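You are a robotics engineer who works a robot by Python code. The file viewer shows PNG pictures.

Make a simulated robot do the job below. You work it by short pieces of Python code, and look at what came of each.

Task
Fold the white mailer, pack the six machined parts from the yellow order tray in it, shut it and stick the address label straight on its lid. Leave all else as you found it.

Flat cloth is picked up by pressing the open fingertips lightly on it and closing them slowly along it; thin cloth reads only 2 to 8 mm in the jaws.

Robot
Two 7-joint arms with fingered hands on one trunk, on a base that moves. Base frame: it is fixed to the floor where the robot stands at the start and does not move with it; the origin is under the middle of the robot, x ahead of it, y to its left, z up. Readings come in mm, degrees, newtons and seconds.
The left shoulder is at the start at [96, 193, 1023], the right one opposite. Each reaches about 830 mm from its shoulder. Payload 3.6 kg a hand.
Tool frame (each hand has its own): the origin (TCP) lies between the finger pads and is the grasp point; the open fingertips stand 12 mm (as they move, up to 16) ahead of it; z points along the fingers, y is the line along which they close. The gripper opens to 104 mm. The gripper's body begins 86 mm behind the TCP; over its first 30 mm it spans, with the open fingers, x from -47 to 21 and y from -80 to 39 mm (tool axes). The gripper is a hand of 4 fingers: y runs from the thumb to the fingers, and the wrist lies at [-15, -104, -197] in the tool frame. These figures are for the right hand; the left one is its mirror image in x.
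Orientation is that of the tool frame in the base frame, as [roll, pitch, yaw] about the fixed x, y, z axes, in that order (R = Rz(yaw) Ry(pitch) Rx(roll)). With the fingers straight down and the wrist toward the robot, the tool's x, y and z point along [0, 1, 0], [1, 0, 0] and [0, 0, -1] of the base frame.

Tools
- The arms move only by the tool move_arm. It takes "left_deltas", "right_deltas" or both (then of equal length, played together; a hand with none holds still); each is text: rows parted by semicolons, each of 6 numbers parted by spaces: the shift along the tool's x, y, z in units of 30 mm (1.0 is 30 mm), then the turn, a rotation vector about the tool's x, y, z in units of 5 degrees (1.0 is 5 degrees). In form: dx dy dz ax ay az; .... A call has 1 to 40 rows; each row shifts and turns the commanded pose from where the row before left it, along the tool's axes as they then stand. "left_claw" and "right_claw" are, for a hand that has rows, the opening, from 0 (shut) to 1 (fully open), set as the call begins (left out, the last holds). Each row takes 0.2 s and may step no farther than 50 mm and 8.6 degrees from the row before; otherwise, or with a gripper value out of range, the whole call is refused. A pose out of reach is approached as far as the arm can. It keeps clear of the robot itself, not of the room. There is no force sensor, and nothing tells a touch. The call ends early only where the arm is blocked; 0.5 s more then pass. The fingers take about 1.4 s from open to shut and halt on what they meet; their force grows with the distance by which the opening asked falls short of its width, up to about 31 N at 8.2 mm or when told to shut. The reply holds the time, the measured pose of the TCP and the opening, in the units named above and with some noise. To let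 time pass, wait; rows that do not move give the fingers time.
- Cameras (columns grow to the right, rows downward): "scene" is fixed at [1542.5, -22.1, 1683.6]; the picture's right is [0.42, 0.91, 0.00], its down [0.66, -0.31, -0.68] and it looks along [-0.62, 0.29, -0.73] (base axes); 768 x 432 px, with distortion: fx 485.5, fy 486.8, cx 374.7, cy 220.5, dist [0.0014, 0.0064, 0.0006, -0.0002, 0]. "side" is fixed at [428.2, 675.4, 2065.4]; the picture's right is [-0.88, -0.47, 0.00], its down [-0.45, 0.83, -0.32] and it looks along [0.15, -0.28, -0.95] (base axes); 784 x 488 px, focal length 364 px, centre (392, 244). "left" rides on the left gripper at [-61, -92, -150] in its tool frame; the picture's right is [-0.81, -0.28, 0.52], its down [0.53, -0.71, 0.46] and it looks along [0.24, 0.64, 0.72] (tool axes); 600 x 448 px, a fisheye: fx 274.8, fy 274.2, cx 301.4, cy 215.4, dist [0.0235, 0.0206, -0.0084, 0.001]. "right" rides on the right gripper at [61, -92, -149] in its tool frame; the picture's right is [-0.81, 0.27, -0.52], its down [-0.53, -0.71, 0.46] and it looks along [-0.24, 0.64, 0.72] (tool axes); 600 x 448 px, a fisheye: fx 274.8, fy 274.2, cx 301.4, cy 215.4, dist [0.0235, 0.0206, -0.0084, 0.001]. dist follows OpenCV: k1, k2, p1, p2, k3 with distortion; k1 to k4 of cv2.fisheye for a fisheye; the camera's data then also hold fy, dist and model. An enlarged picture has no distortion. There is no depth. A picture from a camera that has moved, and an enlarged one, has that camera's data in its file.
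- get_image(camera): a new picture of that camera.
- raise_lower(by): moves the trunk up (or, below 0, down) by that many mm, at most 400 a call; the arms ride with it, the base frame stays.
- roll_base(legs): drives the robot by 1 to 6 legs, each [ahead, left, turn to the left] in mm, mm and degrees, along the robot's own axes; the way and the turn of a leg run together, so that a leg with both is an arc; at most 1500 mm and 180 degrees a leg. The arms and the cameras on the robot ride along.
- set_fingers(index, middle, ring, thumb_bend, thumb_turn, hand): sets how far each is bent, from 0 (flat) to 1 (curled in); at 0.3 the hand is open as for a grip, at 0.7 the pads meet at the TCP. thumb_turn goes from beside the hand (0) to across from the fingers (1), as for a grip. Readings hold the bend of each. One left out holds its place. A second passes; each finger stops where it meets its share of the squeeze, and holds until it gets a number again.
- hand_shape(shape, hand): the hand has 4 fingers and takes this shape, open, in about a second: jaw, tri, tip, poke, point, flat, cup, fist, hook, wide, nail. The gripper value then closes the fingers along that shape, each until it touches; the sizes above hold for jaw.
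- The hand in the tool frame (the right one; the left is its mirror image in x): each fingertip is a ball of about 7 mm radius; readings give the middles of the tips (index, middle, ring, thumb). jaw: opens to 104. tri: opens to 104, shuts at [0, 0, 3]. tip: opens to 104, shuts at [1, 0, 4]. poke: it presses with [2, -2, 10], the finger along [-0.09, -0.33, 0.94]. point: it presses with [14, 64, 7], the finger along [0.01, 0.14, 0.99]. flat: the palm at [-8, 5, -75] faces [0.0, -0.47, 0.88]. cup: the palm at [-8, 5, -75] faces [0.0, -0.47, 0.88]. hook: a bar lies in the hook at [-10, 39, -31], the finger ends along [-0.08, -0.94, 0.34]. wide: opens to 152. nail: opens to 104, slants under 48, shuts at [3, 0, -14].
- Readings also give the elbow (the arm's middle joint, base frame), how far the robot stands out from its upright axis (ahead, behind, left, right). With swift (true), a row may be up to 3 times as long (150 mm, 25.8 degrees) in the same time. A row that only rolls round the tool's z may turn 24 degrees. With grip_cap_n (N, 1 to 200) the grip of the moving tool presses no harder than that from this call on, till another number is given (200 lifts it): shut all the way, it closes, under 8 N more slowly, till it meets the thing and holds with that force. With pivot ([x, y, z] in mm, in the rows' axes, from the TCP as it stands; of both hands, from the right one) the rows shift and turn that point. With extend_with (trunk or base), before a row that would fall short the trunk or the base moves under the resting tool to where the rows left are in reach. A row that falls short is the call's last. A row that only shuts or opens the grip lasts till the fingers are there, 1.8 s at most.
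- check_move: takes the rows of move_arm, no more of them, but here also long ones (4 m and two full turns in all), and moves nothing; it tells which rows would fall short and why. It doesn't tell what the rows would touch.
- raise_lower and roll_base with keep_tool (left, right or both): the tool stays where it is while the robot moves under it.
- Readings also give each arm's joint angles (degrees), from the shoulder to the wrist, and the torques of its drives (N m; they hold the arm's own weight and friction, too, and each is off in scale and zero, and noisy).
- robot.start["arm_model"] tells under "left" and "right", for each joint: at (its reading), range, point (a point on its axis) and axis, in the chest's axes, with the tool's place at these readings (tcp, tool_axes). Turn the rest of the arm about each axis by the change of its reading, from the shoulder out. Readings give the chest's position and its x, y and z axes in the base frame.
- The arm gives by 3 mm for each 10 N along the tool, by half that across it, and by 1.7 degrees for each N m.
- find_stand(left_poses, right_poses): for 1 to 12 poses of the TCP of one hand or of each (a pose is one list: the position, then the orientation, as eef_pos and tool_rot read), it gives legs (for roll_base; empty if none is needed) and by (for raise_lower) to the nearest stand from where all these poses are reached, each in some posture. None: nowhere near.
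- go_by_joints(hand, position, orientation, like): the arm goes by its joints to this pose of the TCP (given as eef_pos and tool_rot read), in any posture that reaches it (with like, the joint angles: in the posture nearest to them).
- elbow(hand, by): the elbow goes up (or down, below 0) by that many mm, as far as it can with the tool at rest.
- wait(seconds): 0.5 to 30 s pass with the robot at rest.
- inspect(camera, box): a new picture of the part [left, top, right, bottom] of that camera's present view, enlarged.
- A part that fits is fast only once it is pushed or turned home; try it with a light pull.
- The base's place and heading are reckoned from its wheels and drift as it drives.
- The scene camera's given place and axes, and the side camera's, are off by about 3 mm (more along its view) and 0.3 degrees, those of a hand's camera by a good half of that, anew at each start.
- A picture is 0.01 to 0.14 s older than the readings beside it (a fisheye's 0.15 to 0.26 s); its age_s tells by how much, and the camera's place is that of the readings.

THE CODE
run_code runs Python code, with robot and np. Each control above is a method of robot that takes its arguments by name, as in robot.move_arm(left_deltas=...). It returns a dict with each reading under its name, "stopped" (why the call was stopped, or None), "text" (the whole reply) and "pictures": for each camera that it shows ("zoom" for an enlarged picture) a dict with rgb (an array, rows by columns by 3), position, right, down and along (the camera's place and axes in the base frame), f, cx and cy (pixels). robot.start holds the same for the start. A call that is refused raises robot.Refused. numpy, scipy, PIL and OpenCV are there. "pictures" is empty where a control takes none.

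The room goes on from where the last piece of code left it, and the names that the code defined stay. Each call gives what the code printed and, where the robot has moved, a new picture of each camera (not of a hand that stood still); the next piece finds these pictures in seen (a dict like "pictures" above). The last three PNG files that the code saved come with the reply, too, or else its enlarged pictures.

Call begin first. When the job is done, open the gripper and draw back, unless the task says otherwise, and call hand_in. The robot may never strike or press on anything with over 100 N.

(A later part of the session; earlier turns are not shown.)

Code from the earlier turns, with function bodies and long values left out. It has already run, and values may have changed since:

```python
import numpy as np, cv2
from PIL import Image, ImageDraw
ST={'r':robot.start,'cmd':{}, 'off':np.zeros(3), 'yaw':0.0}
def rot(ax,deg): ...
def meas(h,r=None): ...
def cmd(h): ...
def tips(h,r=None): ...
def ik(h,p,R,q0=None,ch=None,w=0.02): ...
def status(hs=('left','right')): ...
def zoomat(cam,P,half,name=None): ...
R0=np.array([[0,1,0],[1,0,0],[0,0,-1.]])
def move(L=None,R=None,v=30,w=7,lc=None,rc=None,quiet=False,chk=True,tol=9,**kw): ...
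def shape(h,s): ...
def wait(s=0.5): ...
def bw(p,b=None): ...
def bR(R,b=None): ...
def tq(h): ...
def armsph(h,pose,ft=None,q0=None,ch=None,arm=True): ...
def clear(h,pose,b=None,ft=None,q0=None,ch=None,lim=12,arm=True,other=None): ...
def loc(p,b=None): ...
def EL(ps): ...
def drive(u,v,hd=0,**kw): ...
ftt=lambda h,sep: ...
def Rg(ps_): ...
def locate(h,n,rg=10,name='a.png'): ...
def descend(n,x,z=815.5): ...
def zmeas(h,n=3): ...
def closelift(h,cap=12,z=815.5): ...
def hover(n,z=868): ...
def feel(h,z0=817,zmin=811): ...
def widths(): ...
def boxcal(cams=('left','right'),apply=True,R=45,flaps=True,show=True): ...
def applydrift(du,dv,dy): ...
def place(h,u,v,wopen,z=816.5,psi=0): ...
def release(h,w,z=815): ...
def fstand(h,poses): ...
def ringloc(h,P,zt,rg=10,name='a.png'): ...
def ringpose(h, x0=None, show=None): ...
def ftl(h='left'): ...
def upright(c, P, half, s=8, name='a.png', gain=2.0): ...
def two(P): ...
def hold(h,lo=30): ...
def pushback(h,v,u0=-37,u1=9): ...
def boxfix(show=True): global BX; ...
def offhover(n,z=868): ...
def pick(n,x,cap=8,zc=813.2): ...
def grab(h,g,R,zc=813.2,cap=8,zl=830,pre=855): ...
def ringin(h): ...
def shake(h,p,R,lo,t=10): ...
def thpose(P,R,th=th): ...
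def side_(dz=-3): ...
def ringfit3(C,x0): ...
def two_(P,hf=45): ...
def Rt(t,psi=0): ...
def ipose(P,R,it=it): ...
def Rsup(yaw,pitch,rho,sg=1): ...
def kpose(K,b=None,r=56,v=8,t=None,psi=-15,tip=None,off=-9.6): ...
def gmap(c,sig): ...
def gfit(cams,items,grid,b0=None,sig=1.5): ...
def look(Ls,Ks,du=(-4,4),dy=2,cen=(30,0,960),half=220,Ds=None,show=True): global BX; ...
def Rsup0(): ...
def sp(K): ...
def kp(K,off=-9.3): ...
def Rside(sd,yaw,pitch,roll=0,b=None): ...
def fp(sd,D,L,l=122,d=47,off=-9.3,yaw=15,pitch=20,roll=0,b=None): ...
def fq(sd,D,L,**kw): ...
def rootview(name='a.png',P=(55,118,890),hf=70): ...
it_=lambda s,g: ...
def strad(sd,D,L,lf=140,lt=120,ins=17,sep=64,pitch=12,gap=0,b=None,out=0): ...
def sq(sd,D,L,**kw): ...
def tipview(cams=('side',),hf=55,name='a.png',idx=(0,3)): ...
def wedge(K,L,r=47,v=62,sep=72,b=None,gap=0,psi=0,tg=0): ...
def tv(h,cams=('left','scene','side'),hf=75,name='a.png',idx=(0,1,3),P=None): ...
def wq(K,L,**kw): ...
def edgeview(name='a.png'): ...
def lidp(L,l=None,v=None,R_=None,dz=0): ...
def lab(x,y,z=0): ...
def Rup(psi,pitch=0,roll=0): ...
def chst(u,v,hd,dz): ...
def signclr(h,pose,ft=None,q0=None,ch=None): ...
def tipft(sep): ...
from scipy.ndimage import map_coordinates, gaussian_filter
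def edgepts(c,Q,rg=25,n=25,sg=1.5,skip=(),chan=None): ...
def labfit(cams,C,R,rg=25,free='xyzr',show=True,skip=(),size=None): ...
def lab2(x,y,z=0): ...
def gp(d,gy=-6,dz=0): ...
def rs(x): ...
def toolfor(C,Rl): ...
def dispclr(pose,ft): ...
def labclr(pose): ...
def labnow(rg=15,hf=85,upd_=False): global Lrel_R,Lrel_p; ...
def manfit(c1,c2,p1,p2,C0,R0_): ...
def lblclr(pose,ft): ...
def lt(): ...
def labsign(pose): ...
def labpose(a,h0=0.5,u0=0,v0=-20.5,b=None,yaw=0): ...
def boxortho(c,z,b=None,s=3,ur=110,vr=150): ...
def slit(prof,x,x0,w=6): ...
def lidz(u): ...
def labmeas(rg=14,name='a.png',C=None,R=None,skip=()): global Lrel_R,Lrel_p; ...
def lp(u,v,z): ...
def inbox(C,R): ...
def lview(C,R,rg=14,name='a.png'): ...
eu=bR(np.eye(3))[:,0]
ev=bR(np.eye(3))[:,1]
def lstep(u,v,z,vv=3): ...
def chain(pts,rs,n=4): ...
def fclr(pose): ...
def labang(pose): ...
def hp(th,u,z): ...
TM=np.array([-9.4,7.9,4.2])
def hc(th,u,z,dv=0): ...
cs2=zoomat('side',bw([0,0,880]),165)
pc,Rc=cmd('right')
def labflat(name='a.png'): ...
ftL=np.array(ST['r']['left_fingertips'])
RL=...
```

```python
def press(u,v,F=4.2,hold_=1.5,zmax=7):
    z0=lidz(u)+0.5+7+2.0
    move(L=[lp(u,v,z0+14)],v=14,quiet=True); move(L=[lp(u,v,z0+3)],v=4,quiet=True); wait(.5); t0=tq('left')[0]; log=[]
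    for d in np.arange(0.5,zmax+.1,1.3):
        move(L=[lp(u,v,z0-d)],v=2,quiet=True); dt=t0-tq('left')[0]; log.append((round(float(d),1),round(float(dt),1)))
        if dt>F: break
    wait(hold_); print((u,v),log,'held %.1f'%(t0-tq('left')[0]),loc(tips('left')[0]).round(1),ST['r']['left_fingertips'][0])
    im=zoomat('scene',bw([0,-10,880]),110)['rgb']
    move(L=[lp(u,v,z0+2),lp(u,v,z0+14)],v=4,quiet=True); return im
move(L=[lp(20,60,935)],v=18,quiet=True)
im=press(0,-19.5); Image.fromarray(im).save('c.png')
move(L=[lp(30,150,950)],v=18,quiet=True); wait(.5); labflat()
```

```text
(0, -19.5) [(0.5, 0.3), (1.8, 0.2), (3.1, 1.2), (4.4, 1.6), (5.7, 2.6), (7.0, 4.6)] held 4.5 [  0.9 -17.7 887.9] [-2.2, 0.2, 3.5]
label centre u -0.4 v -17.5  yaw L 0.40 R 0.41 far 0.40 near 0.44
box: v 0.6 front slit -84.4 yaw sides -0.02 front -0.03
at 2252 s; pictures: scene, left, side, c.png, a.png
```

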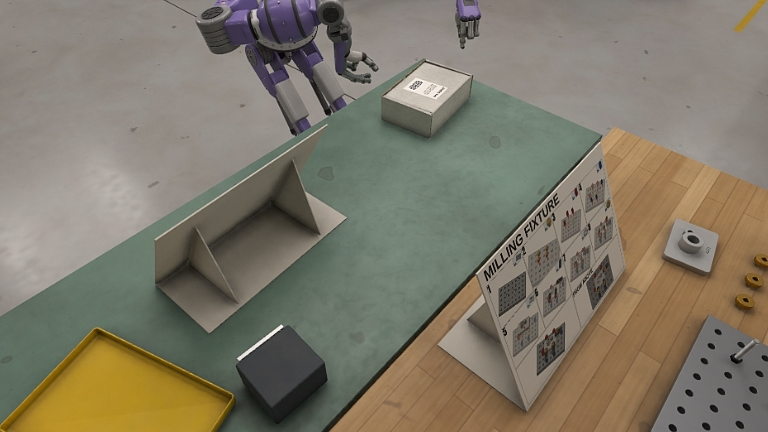

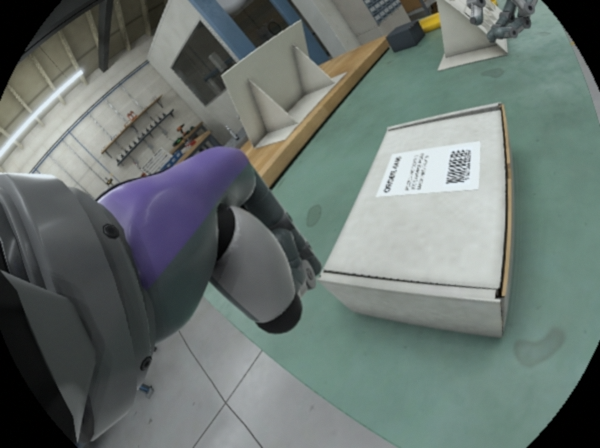

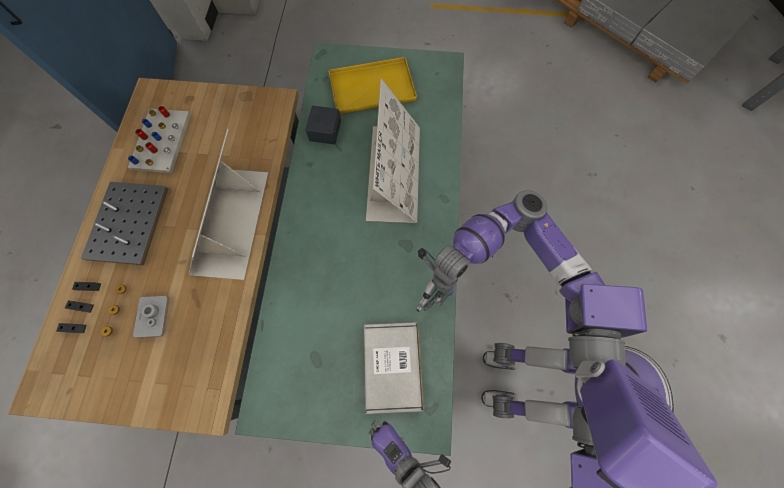

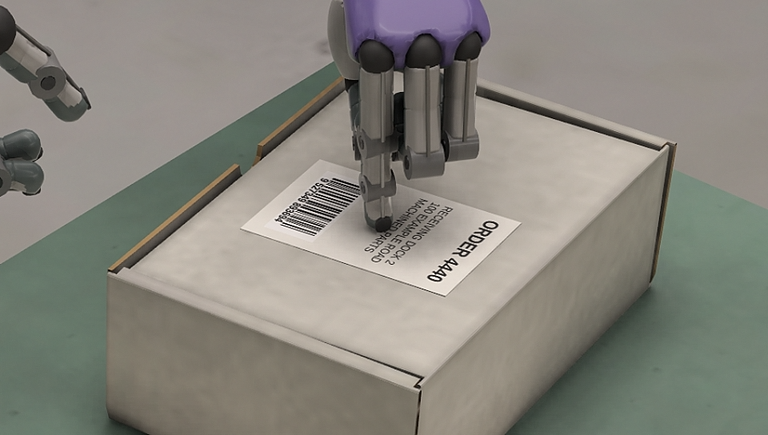

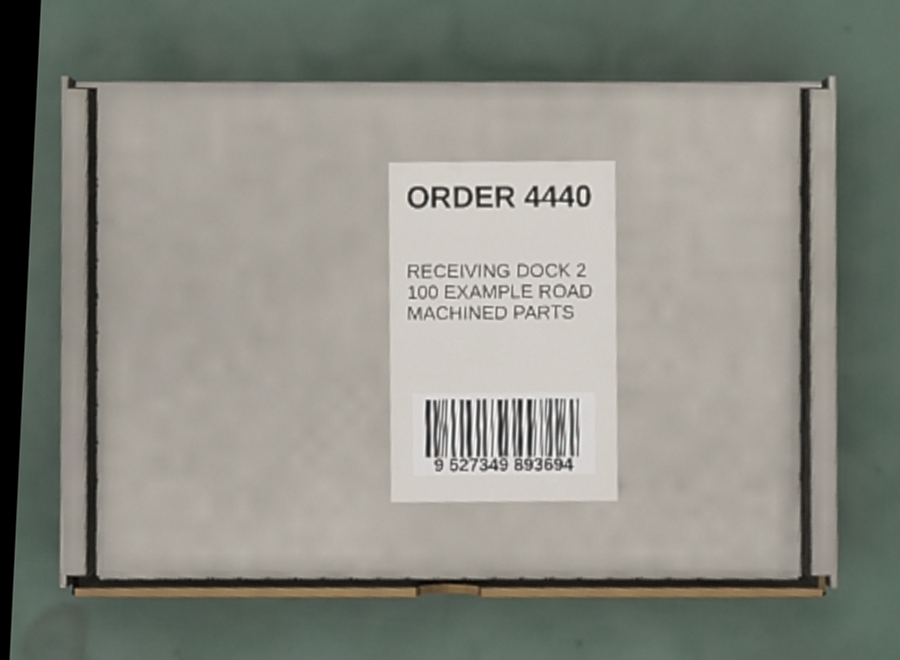

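```python
move(L=[lp(40,50,925)],v=18,quiet=True)
for u,v in ((45,7),(45,-19.5),(45,-45),(0,-45),(-45,-45),(-45,-19.5),(-45,7),(0,7)):
    im=press(u,v,F=3.8,hold_=1.0,zmax=7.5)
move(L=[lp(10,40,925),lp(30,150,950)],v=18,quiet=True); wait(.5); labflat()
Image.fromarray(zoomat('scene',bw([0,-10,880]),110)['rgb']).save('c.png')
```

```text
(45, 7) [(0.5, 0.8), (1.8, 0.4), (3.1, 0.5), (4.4, 2.4), (5.7, 3.0), (7.0, 2.9)] held 3.5 [ 46.1   7.2 889.6] [-2.4, 0.5, 3.4]
(45, -19.5) [(0.5, 0.2), (1.8, 0.7), (3.1, 0.9), (4.4, 2.1), (5.7, 1.7), (7.0, 3.4)] held 3.2 [ 46.2 -18.6 890.8] [-2.2, 1.3, 3.0]
(45, -45) [(0.5, 0.5), (1.8, 0.6), (3.1, 1.3), (4.4, 2.4), (5.7, 3.1), (7.0, 3.8)] held 3.3 [ 46.9 -43.5 890.4] [-1.8, -0.2, 2.3]
(0, -45) [(0.5, 0.4), (1.8, 0.3), (3.1, 0.2), (4.4, 1.3), (5.7, 3.3), (7.0, 3.8)] held 3.3 [ -7.3 -38.9 888.7] [-5.5, -7.5, 0.0]
(-45, -45) [(0.5, 0.3), (1.8, 0.7), (3.1, 0.9), (4.4, 2.1), (5.7, 2.3), (7.0, 2.9)] held 2.3 [-44.1 -42.6 887.6] [-2.5, 1.2, 2.2]
(-45, -19.5) [(0.5, 0.8), (1.8, 0.9), (3.1, 0.7), (4.4, 1.9), (5.7, 3.4), (7.0, 4.3)] held 3.8 [-44.9 -19.3 887. ] [-3.4, 1.0, 2.7]
(-45, 7) [(0.5, 0.3), (1.8, 0.3), (3.1, 0.4), (4.4, 1.1), (5.7, 2.0), (7.0, 2.2)] held 2.3 [-45.9  10.2 886.8] [-2.6, -2.2, 2.2]
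(0, 7) [(0.5, 0.4), (1.8, 0.7), (3.1, 0.6), (4.4, 1.0), (5.7, 1.6), (7.0, 2.5)] held 2.5 [  2.1   9.1 888.3] [-1.8, 1.1, 3.0]
label centre u -0.3 v -17.5  yaw L 0.42 R 0.40 far 0.41 near 0.42
box: v 0.7 front slit -84.4 yaw sides -0.03 front -0.02
at 2322 s; pictures: scene, side, a.png, c.png
```

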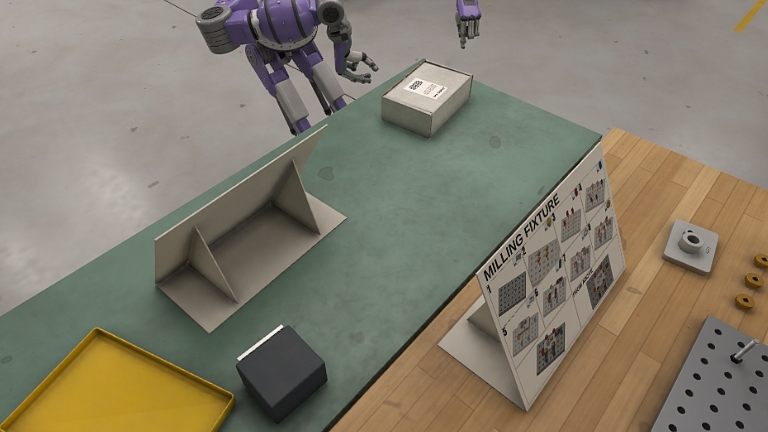

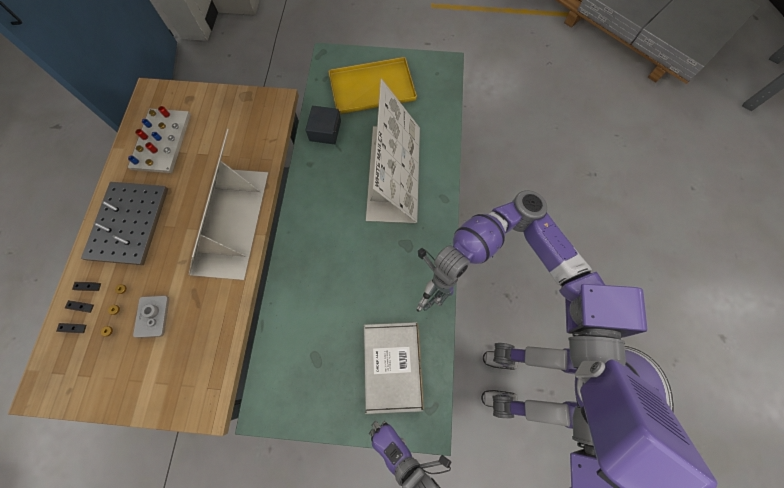

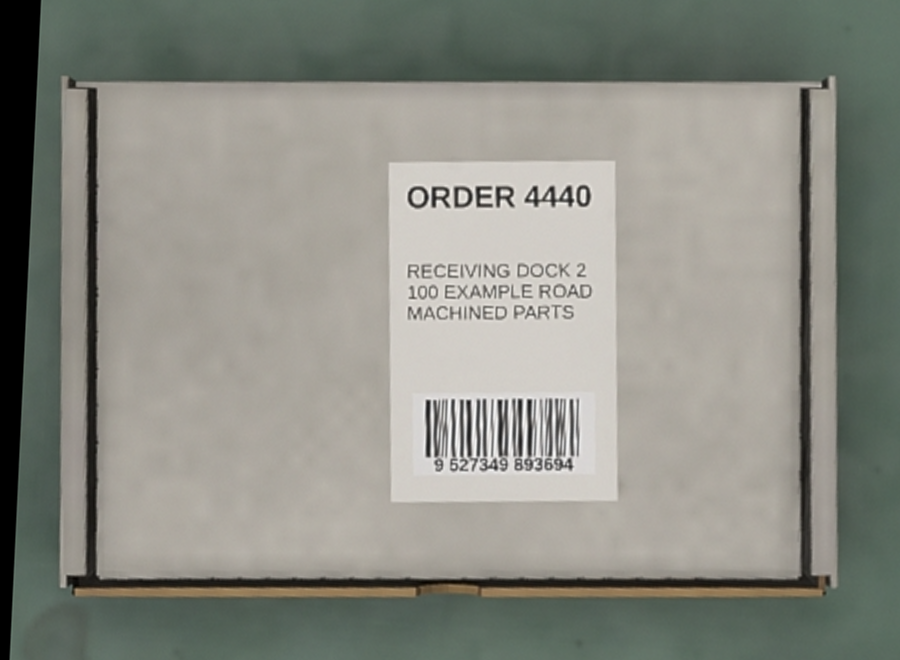

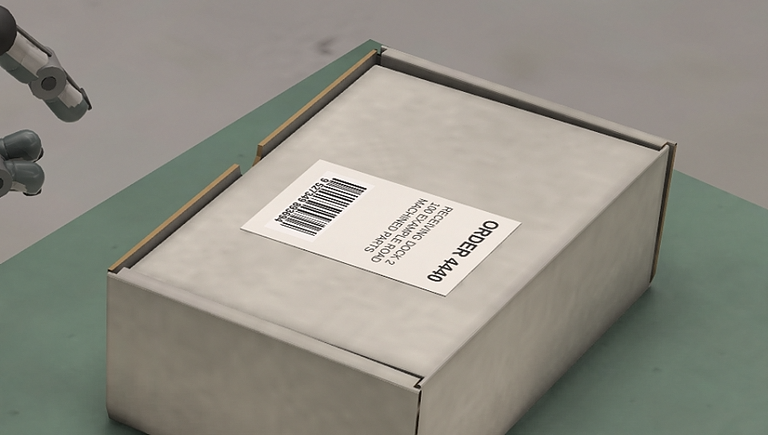

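```python
pl,Rl=cmd('left'); pr,Rr=cmd('right')
move(L=[(pl+[-20,40,40],Rl),(pl+[-110,90,50],Rl)],R=[(pr+[0,-10,20],Rr),(pr+[0,-15,30],Rr)],v=18,quiet=True)
drive(-830,95,0)
shape('left','jaw'); shape('right','jaw')
move(L=[cmd('left')]*4,R=[cmd('right')]*4,lc=1.0,rc=1.0,grip_cap_n=200)
wait(10)
labflat('a.png')
s0=robot.start['pictures']; out=[]
for cam in ('scene','side'):
    a=s0[cam]['rgb']; b=robot.get_image(camera=cam)['pictures'][cam]['rgb']
    d=np.clip(np.abs(gaussian_filter(a.astype(float),(1,1,0))-gaussian_filter(b.astype(float),(1,1,0))).max(2)*4,0,255).astype(np.uint8)
    Image.fromarray(np.hstack([np.vstack([a,b]),np.vstack([np.dstack([d]*3),((a.astype(int)+b)//2).astype(np.uint8)])])).save('b.png' if cam=='scene' else 'c.png')
status()
```

```text
base (array([-823.3,   90.4]), 0.19582915377319576)
left t=2331 p [-362.6  335.7 1005.2] err [ 0. -0.  0.] 0.0deg w 95.8 q [70, 90, -33, 127, 98, -41, -5] elb [-724.  594. 1138.]
right t=2331 p [-319.3 -102.   997.3] err [0.7 0.4 0. ] 0.0deg w 101.2 q [112, 63, -67, 110, -79, 90, -1] elb [-581. -366. 1117.]
label centre u -0.3 v -17.5  yaw L 0.41 R 0.40 far 0.41 near 0.43
box: v 0.7 front slit -84.4 yaw sides -0.04 front -0.02
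left t=2341 p [-362.7  335.7 1005.2] err [-0.  0.  0.] 0.1deg w 95.8 q [70, 90, -33, 127, 98, -41, -5] elb [-724.  594. 1138.]
right t=2341 p [-319.3 -102.   997.4] err [0.7 0.4 0.1] 0.0deg w 101.2 q [112, 63, -67, 110, -79, 90, -1] elb [-581. -366. 1117.]
at 2343 s; pictures: scene, right, left, side, a.png, b.png, c.png
```

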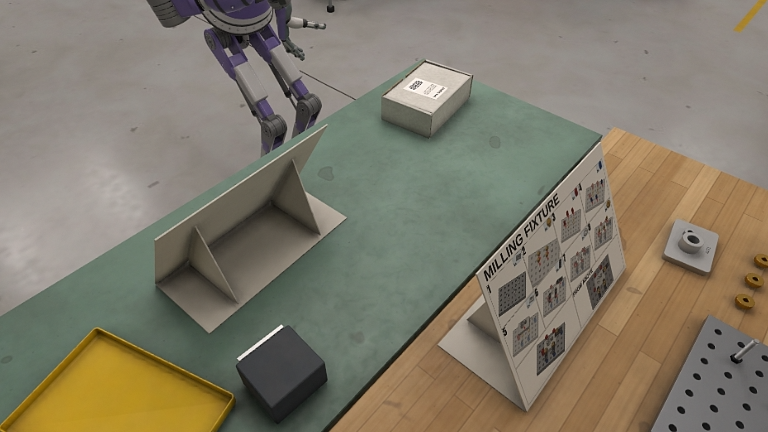

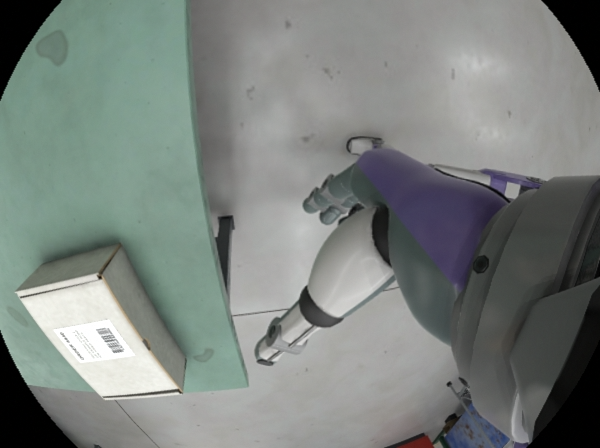

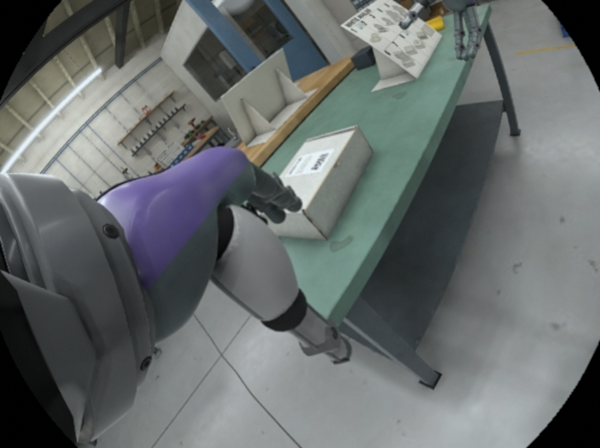

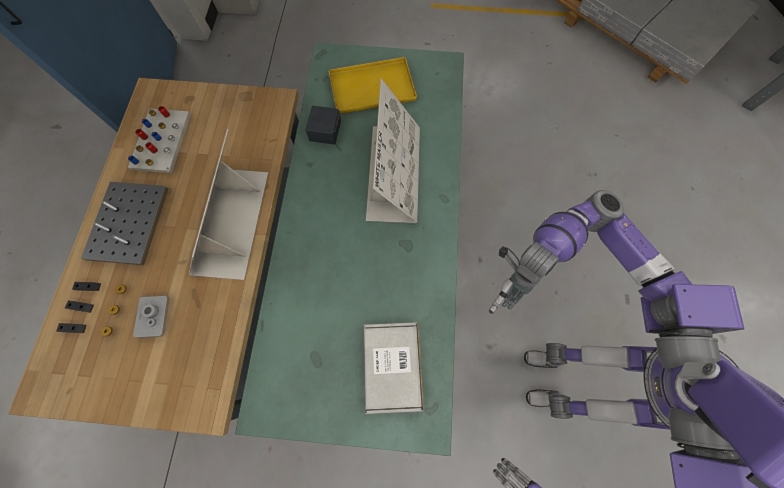

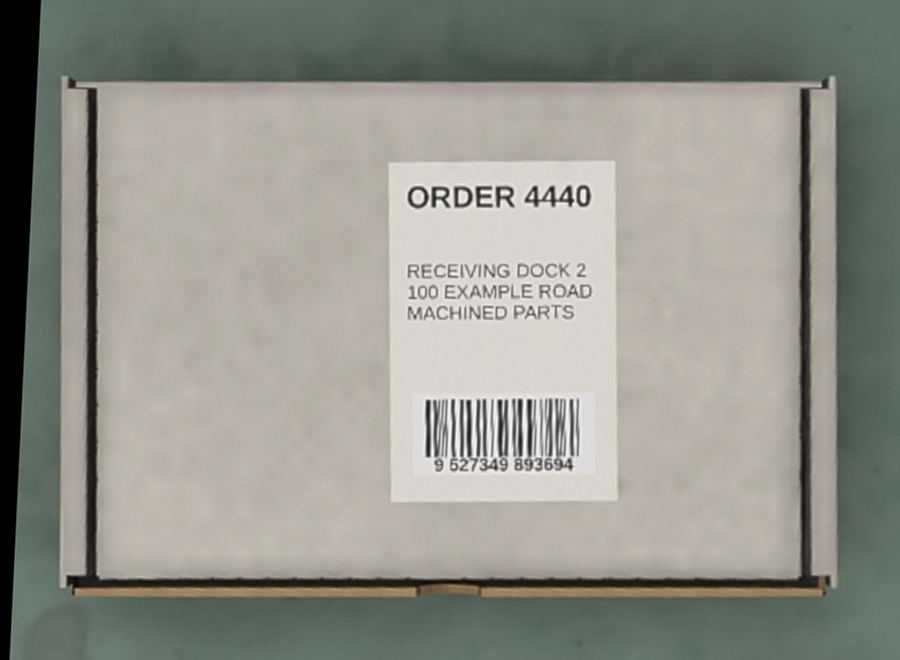

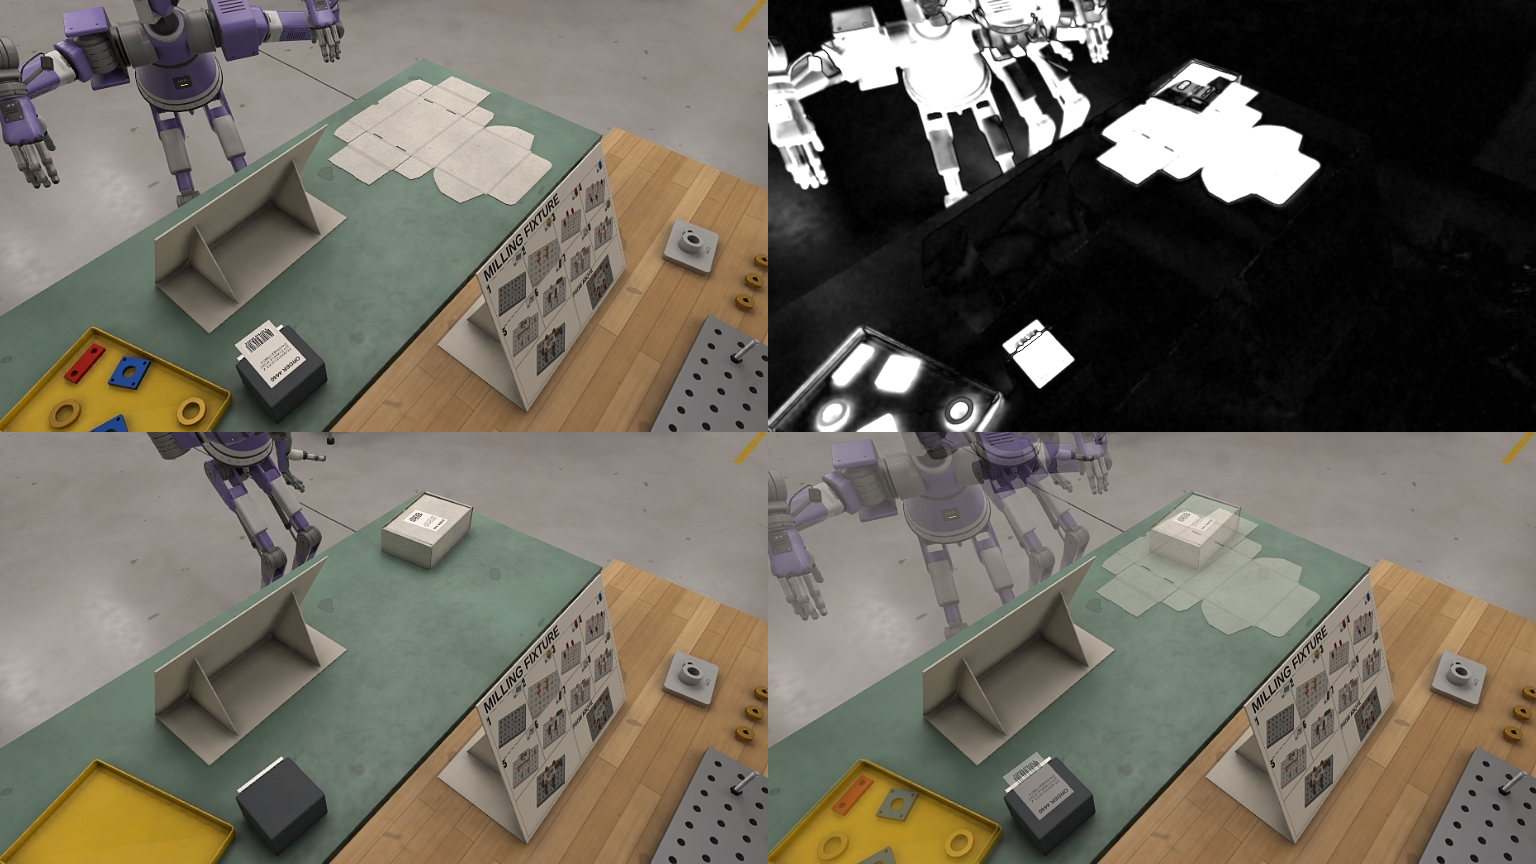

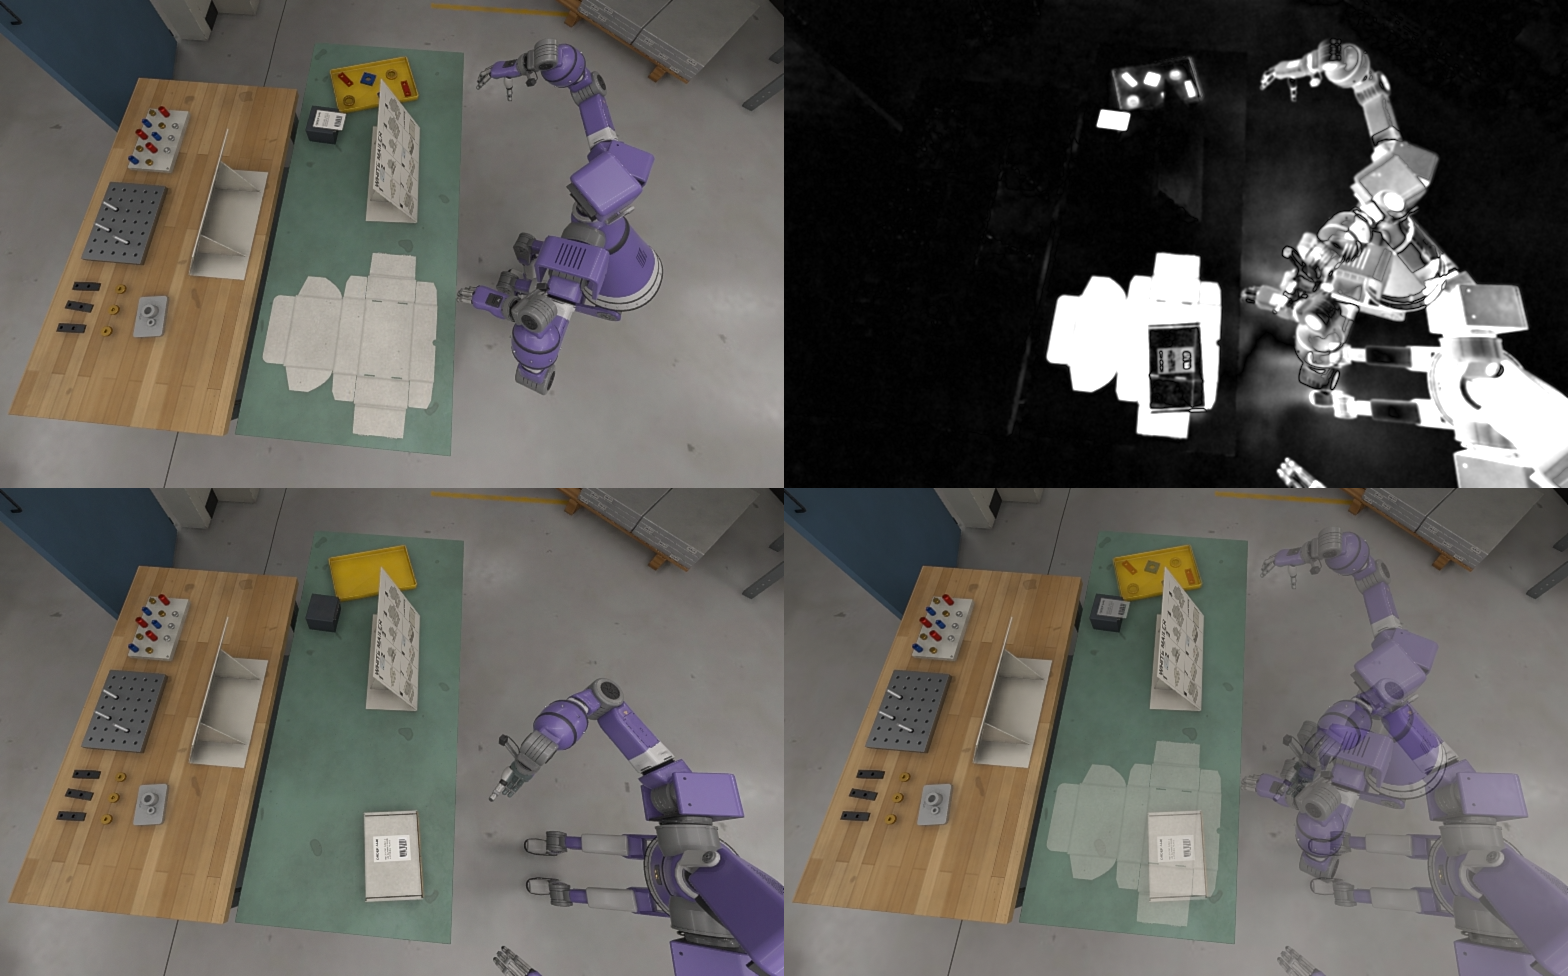

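```python
shape('left','poke')
drive(-625,95,0)
ftL=np.array(ST['r']['left_fingertips']); RL=bR(rot('z',-50)@R0)
move(L=[lp(20,120,960),lp(10,-10,925)],v=18); wait(.5)
tv('left',cams=('scene',),hf=60,idx=(0,))
cl=zoomat('left',bw([0,-18,881]),85); Cl,Rl_,i1=labfit([cl],bw([-0.3,-17.5,881.5]),bR(np.eye(3)),rg=25,free='xyr'); inbox(Cl,Rl_); Image.fromarray(i1).save('b.png')
```

```text
base (array([-625.9,   97.6]), 0.29582915377319363)
left t=2353 p [-13.5  79.8 927. ] err [ 0.6 -1.2 -0.7] 0.0deg w 0.1 q [98, 19, -58, 85, 58, -75, 12] elb [-259.  369. 1034.]
label [-20.4  69.5 881.5] yaw 6.94 slope x 0.0 y 0.0 rms 0.98 [[10, 25, 25, 23]]
   far mid [ 59.8 -19.2 881.5] centre [  3.3 -18.5 881.5] yaw(long) -0.66 yaw(edge) -0.66 tilt -0.0 roll 0.0 heights [-1.2 -1.2  2.2  2.2]
at 2354 s; pictures: scene, right, left, side, a.png, b.png
```

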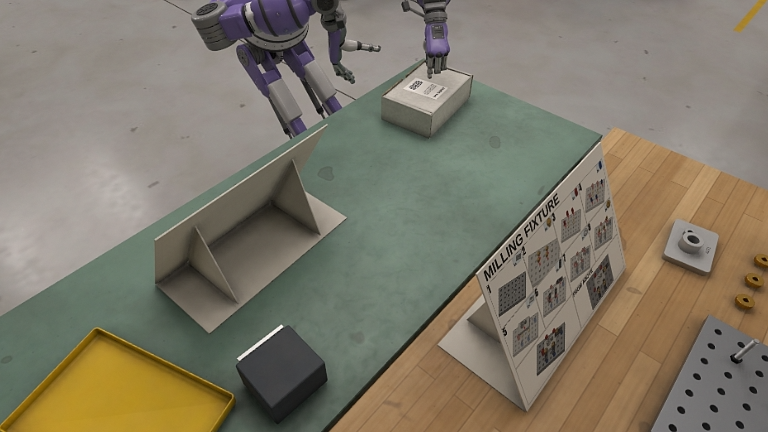

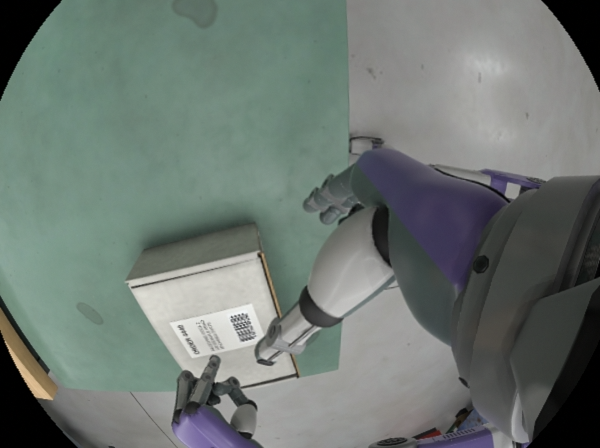

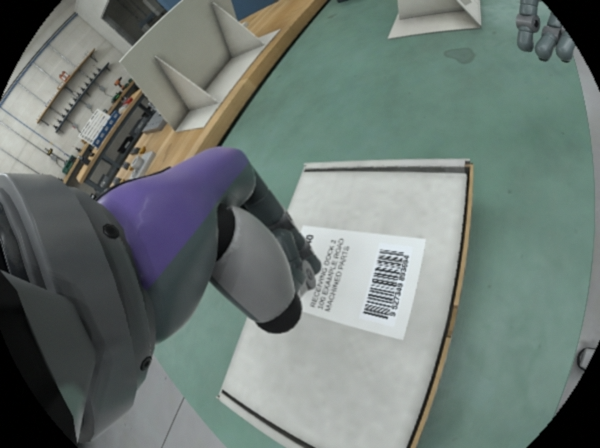

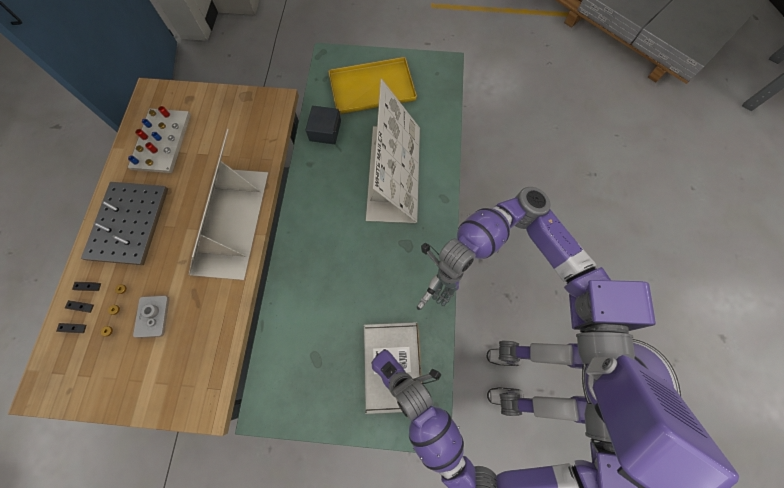

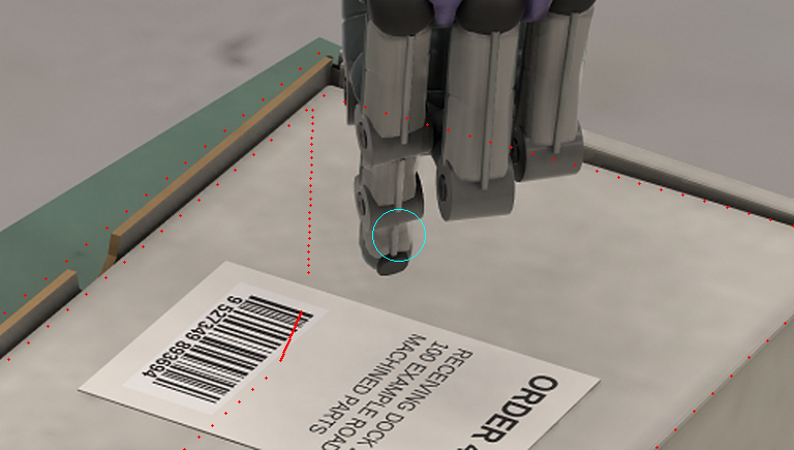

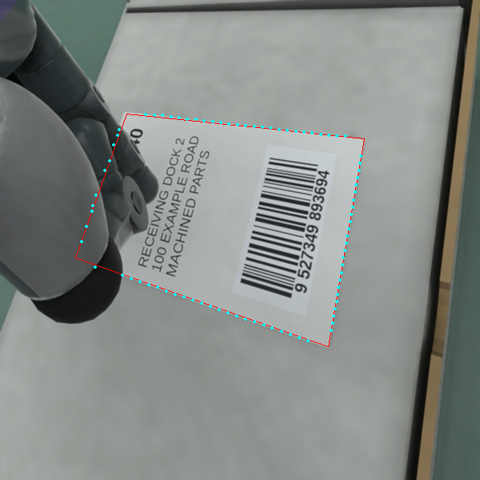

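```python
z0=lidz(0)+9.5
move(L=[lp(3,-14,z0+12)],v=10,quiet=True); move(L=[lp(3,-14,z0+3)],v=3,quiet=True); wait(.5); t0=tq('left')[0]
for d in np.arange(0,7.1,1):
    move(L=[lp(3,-14,z0-d)],v=2,quiet=True); dt=t0-tq('left')[0]; print(d,round(dt,1),end='; ')
    if dt>2: break
a0=loc(tips('left')[0]); move(L=[lp(3,v,z0-d) for v in (-16,-18,-20,-22)],v=1.2,quiet=True); wait(.5)
print('\nrub',a0.round(1),loc(tips('left')[0]).round(1),round(t0-tq('left')[0],1))
move(L=[lp(3,-21,z0+2),lp(3,-21,z0+14)],v=3,quiet=True); move(L=[lp(10,40,930),lp(20,160,960)],v=18,quiet=True); wait(.5)
labflat('a.png')
```

```text
0.0 1.2; 1.0 2.8; 
rub [  2.4 -12.2 890.7] [  2.8 -21.9 890.5] 2.6
label centre u -0.3 v -17.5  yaw L 0.41 R 0.40 far 0.41 near 0.43
box: v 0.6 front slit -84.4 yaw sides -0.04 front -0.02
at 2365 s; pictures: scene, left, side, a.png
```

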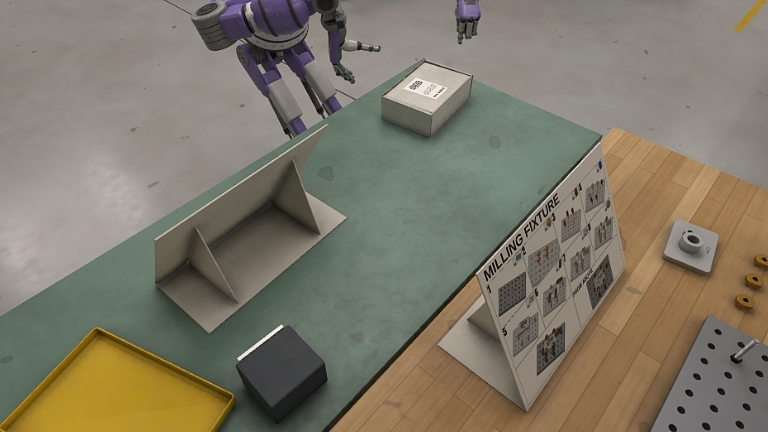

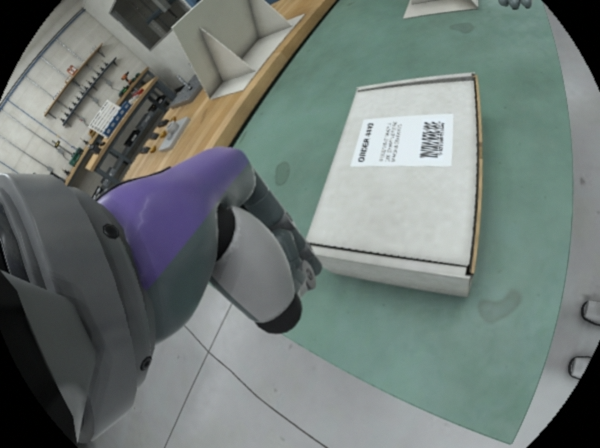

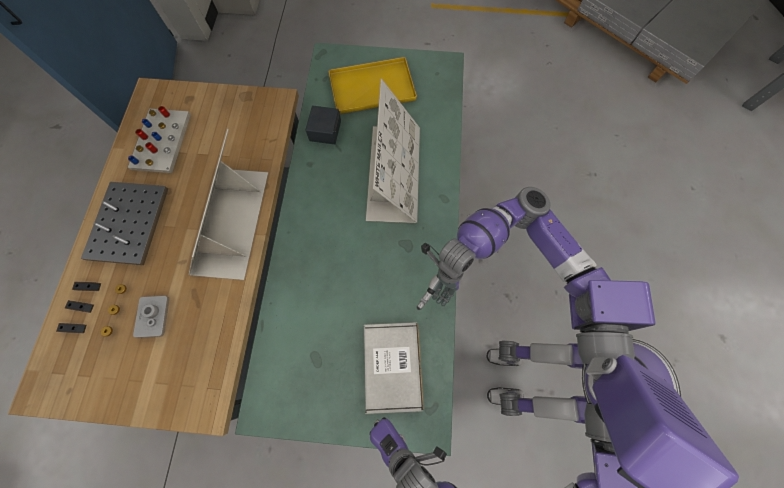

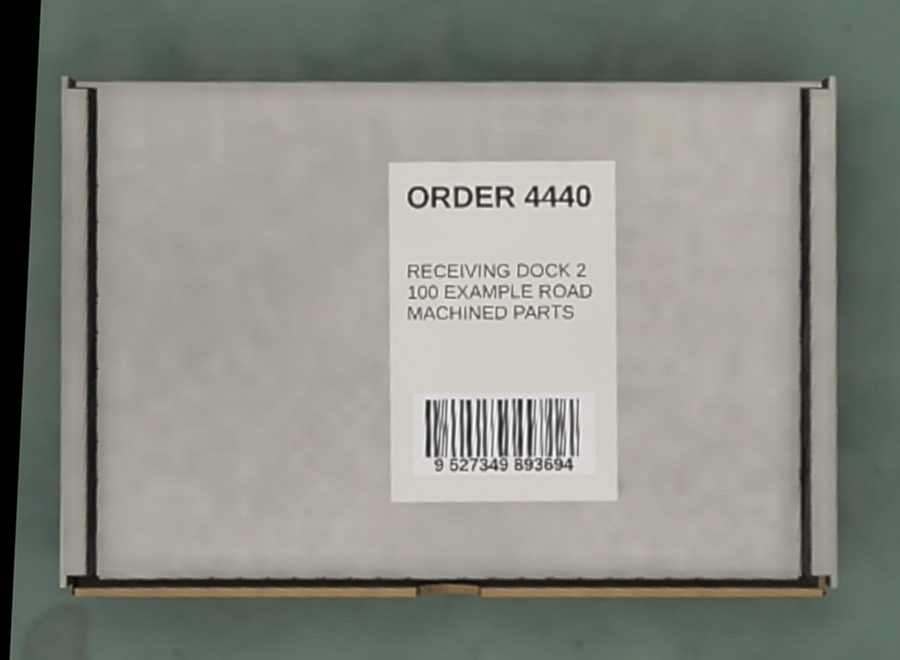

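```python
pl,Rl=cmd('left')
move(L=[(pl+[-20,30,35],Rl),(pl+[-100,70,45],Rl)],v=18,quiet=True)
drive(-830,95,0)
shape('left','jaw')
move(L=[cmd('left')]*4,R=[cmd('right')]*4,lc=1.0,rc=1.0,quiet=True); wait(5)
labflat('a.png'); status()
Image.fromarray(zoomat('scene',bw([0,0,850]),150)['rgb']).save('b.png')
Image.fromarray(zoomat('right',bw([-40,0,850]),170)['rgb']).save('c.png')
```

```text
base (array([-827. ,   92.8]), 0.29582915377319363)
label centre u -0.4 v -17.6  yaw L 0.42 R 0.41 far 0.41 near 0.43
box: v 0.7 front slit -84.4 yaw sides -0.03 front -0.02
left t=2377 p [-331.8  317.2 1006.3] err [0. 0. 0.] 0.0deg w 100.8 q [90, 63, -38, 114, 86, -81, 1] elb [-604.  555. 1071.]
right t=2377 p [-323.4 -100.6  996.5] err [0. 0. 0.] 0.0deg w 101.2 q [112, 63, -67, 110, -79, 90, -1] elb [-582. -365. 1120.]
at 2377 s; pictures: scene, right, left, side, a.png, b.png, c.png
```

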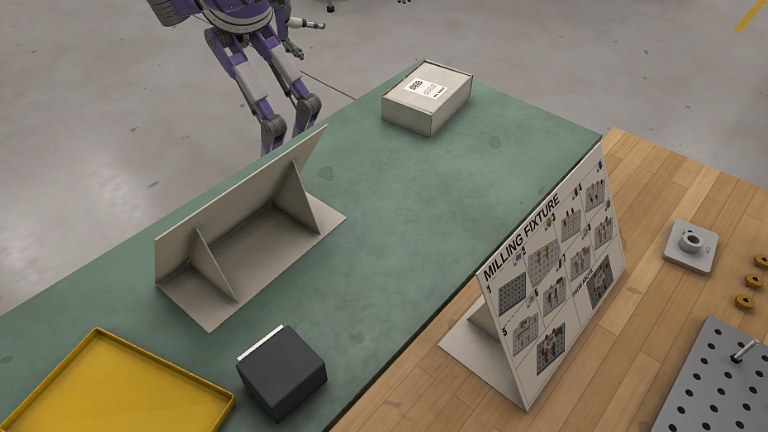

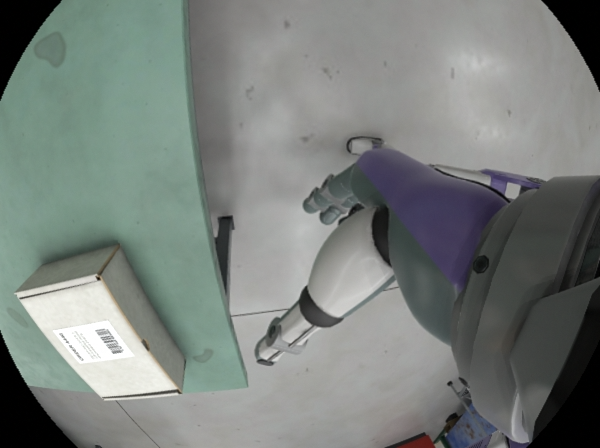

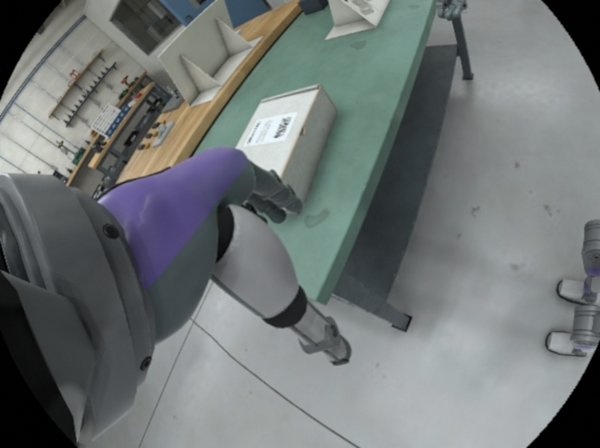

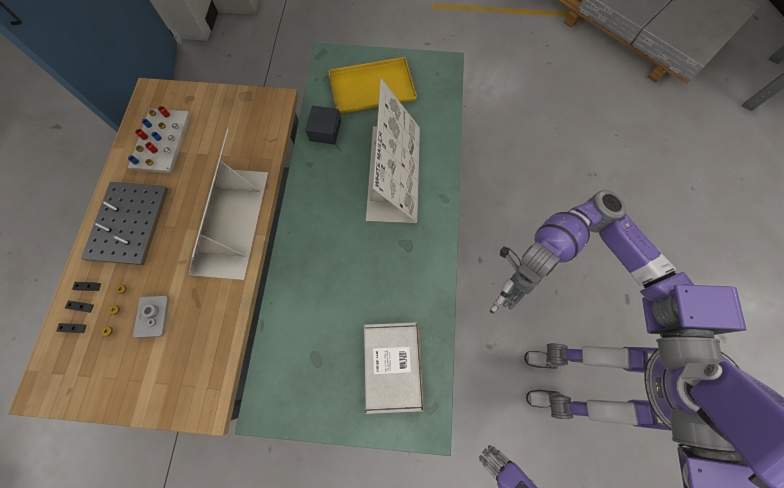

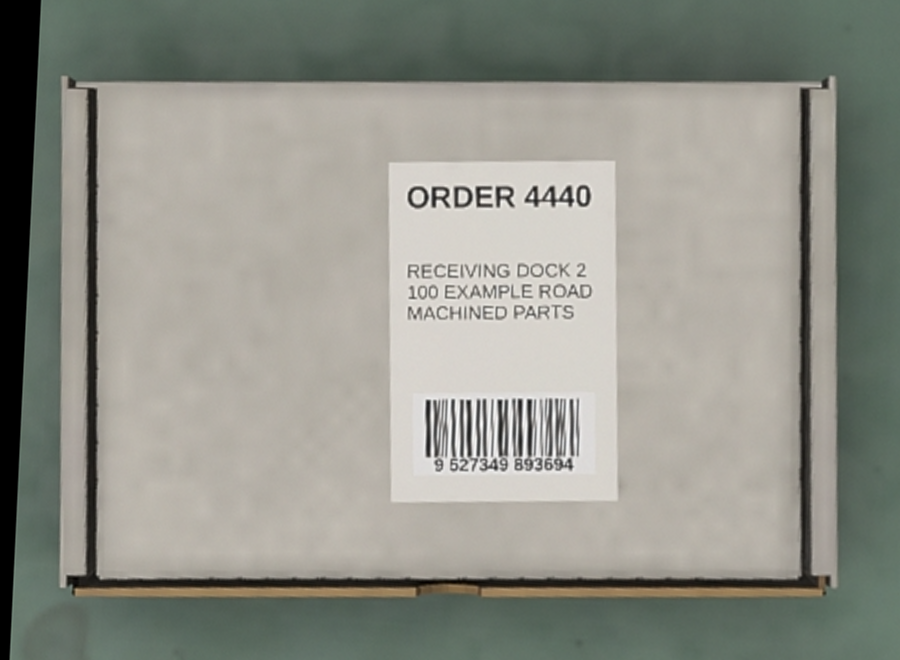

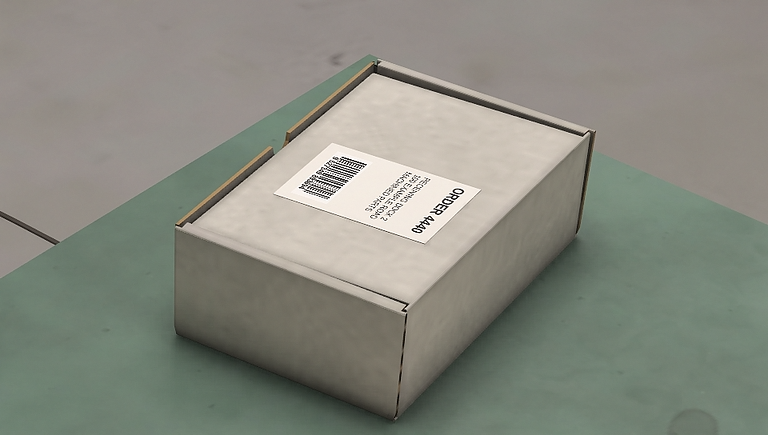

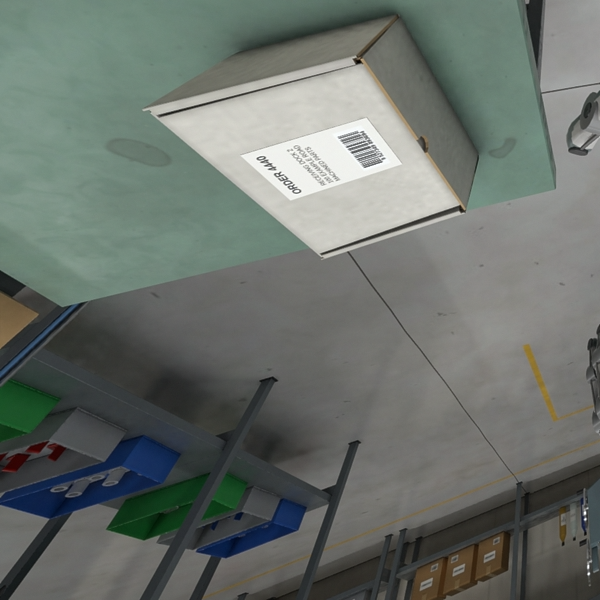

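Request:
hand_in()

```text
Handed in.
```

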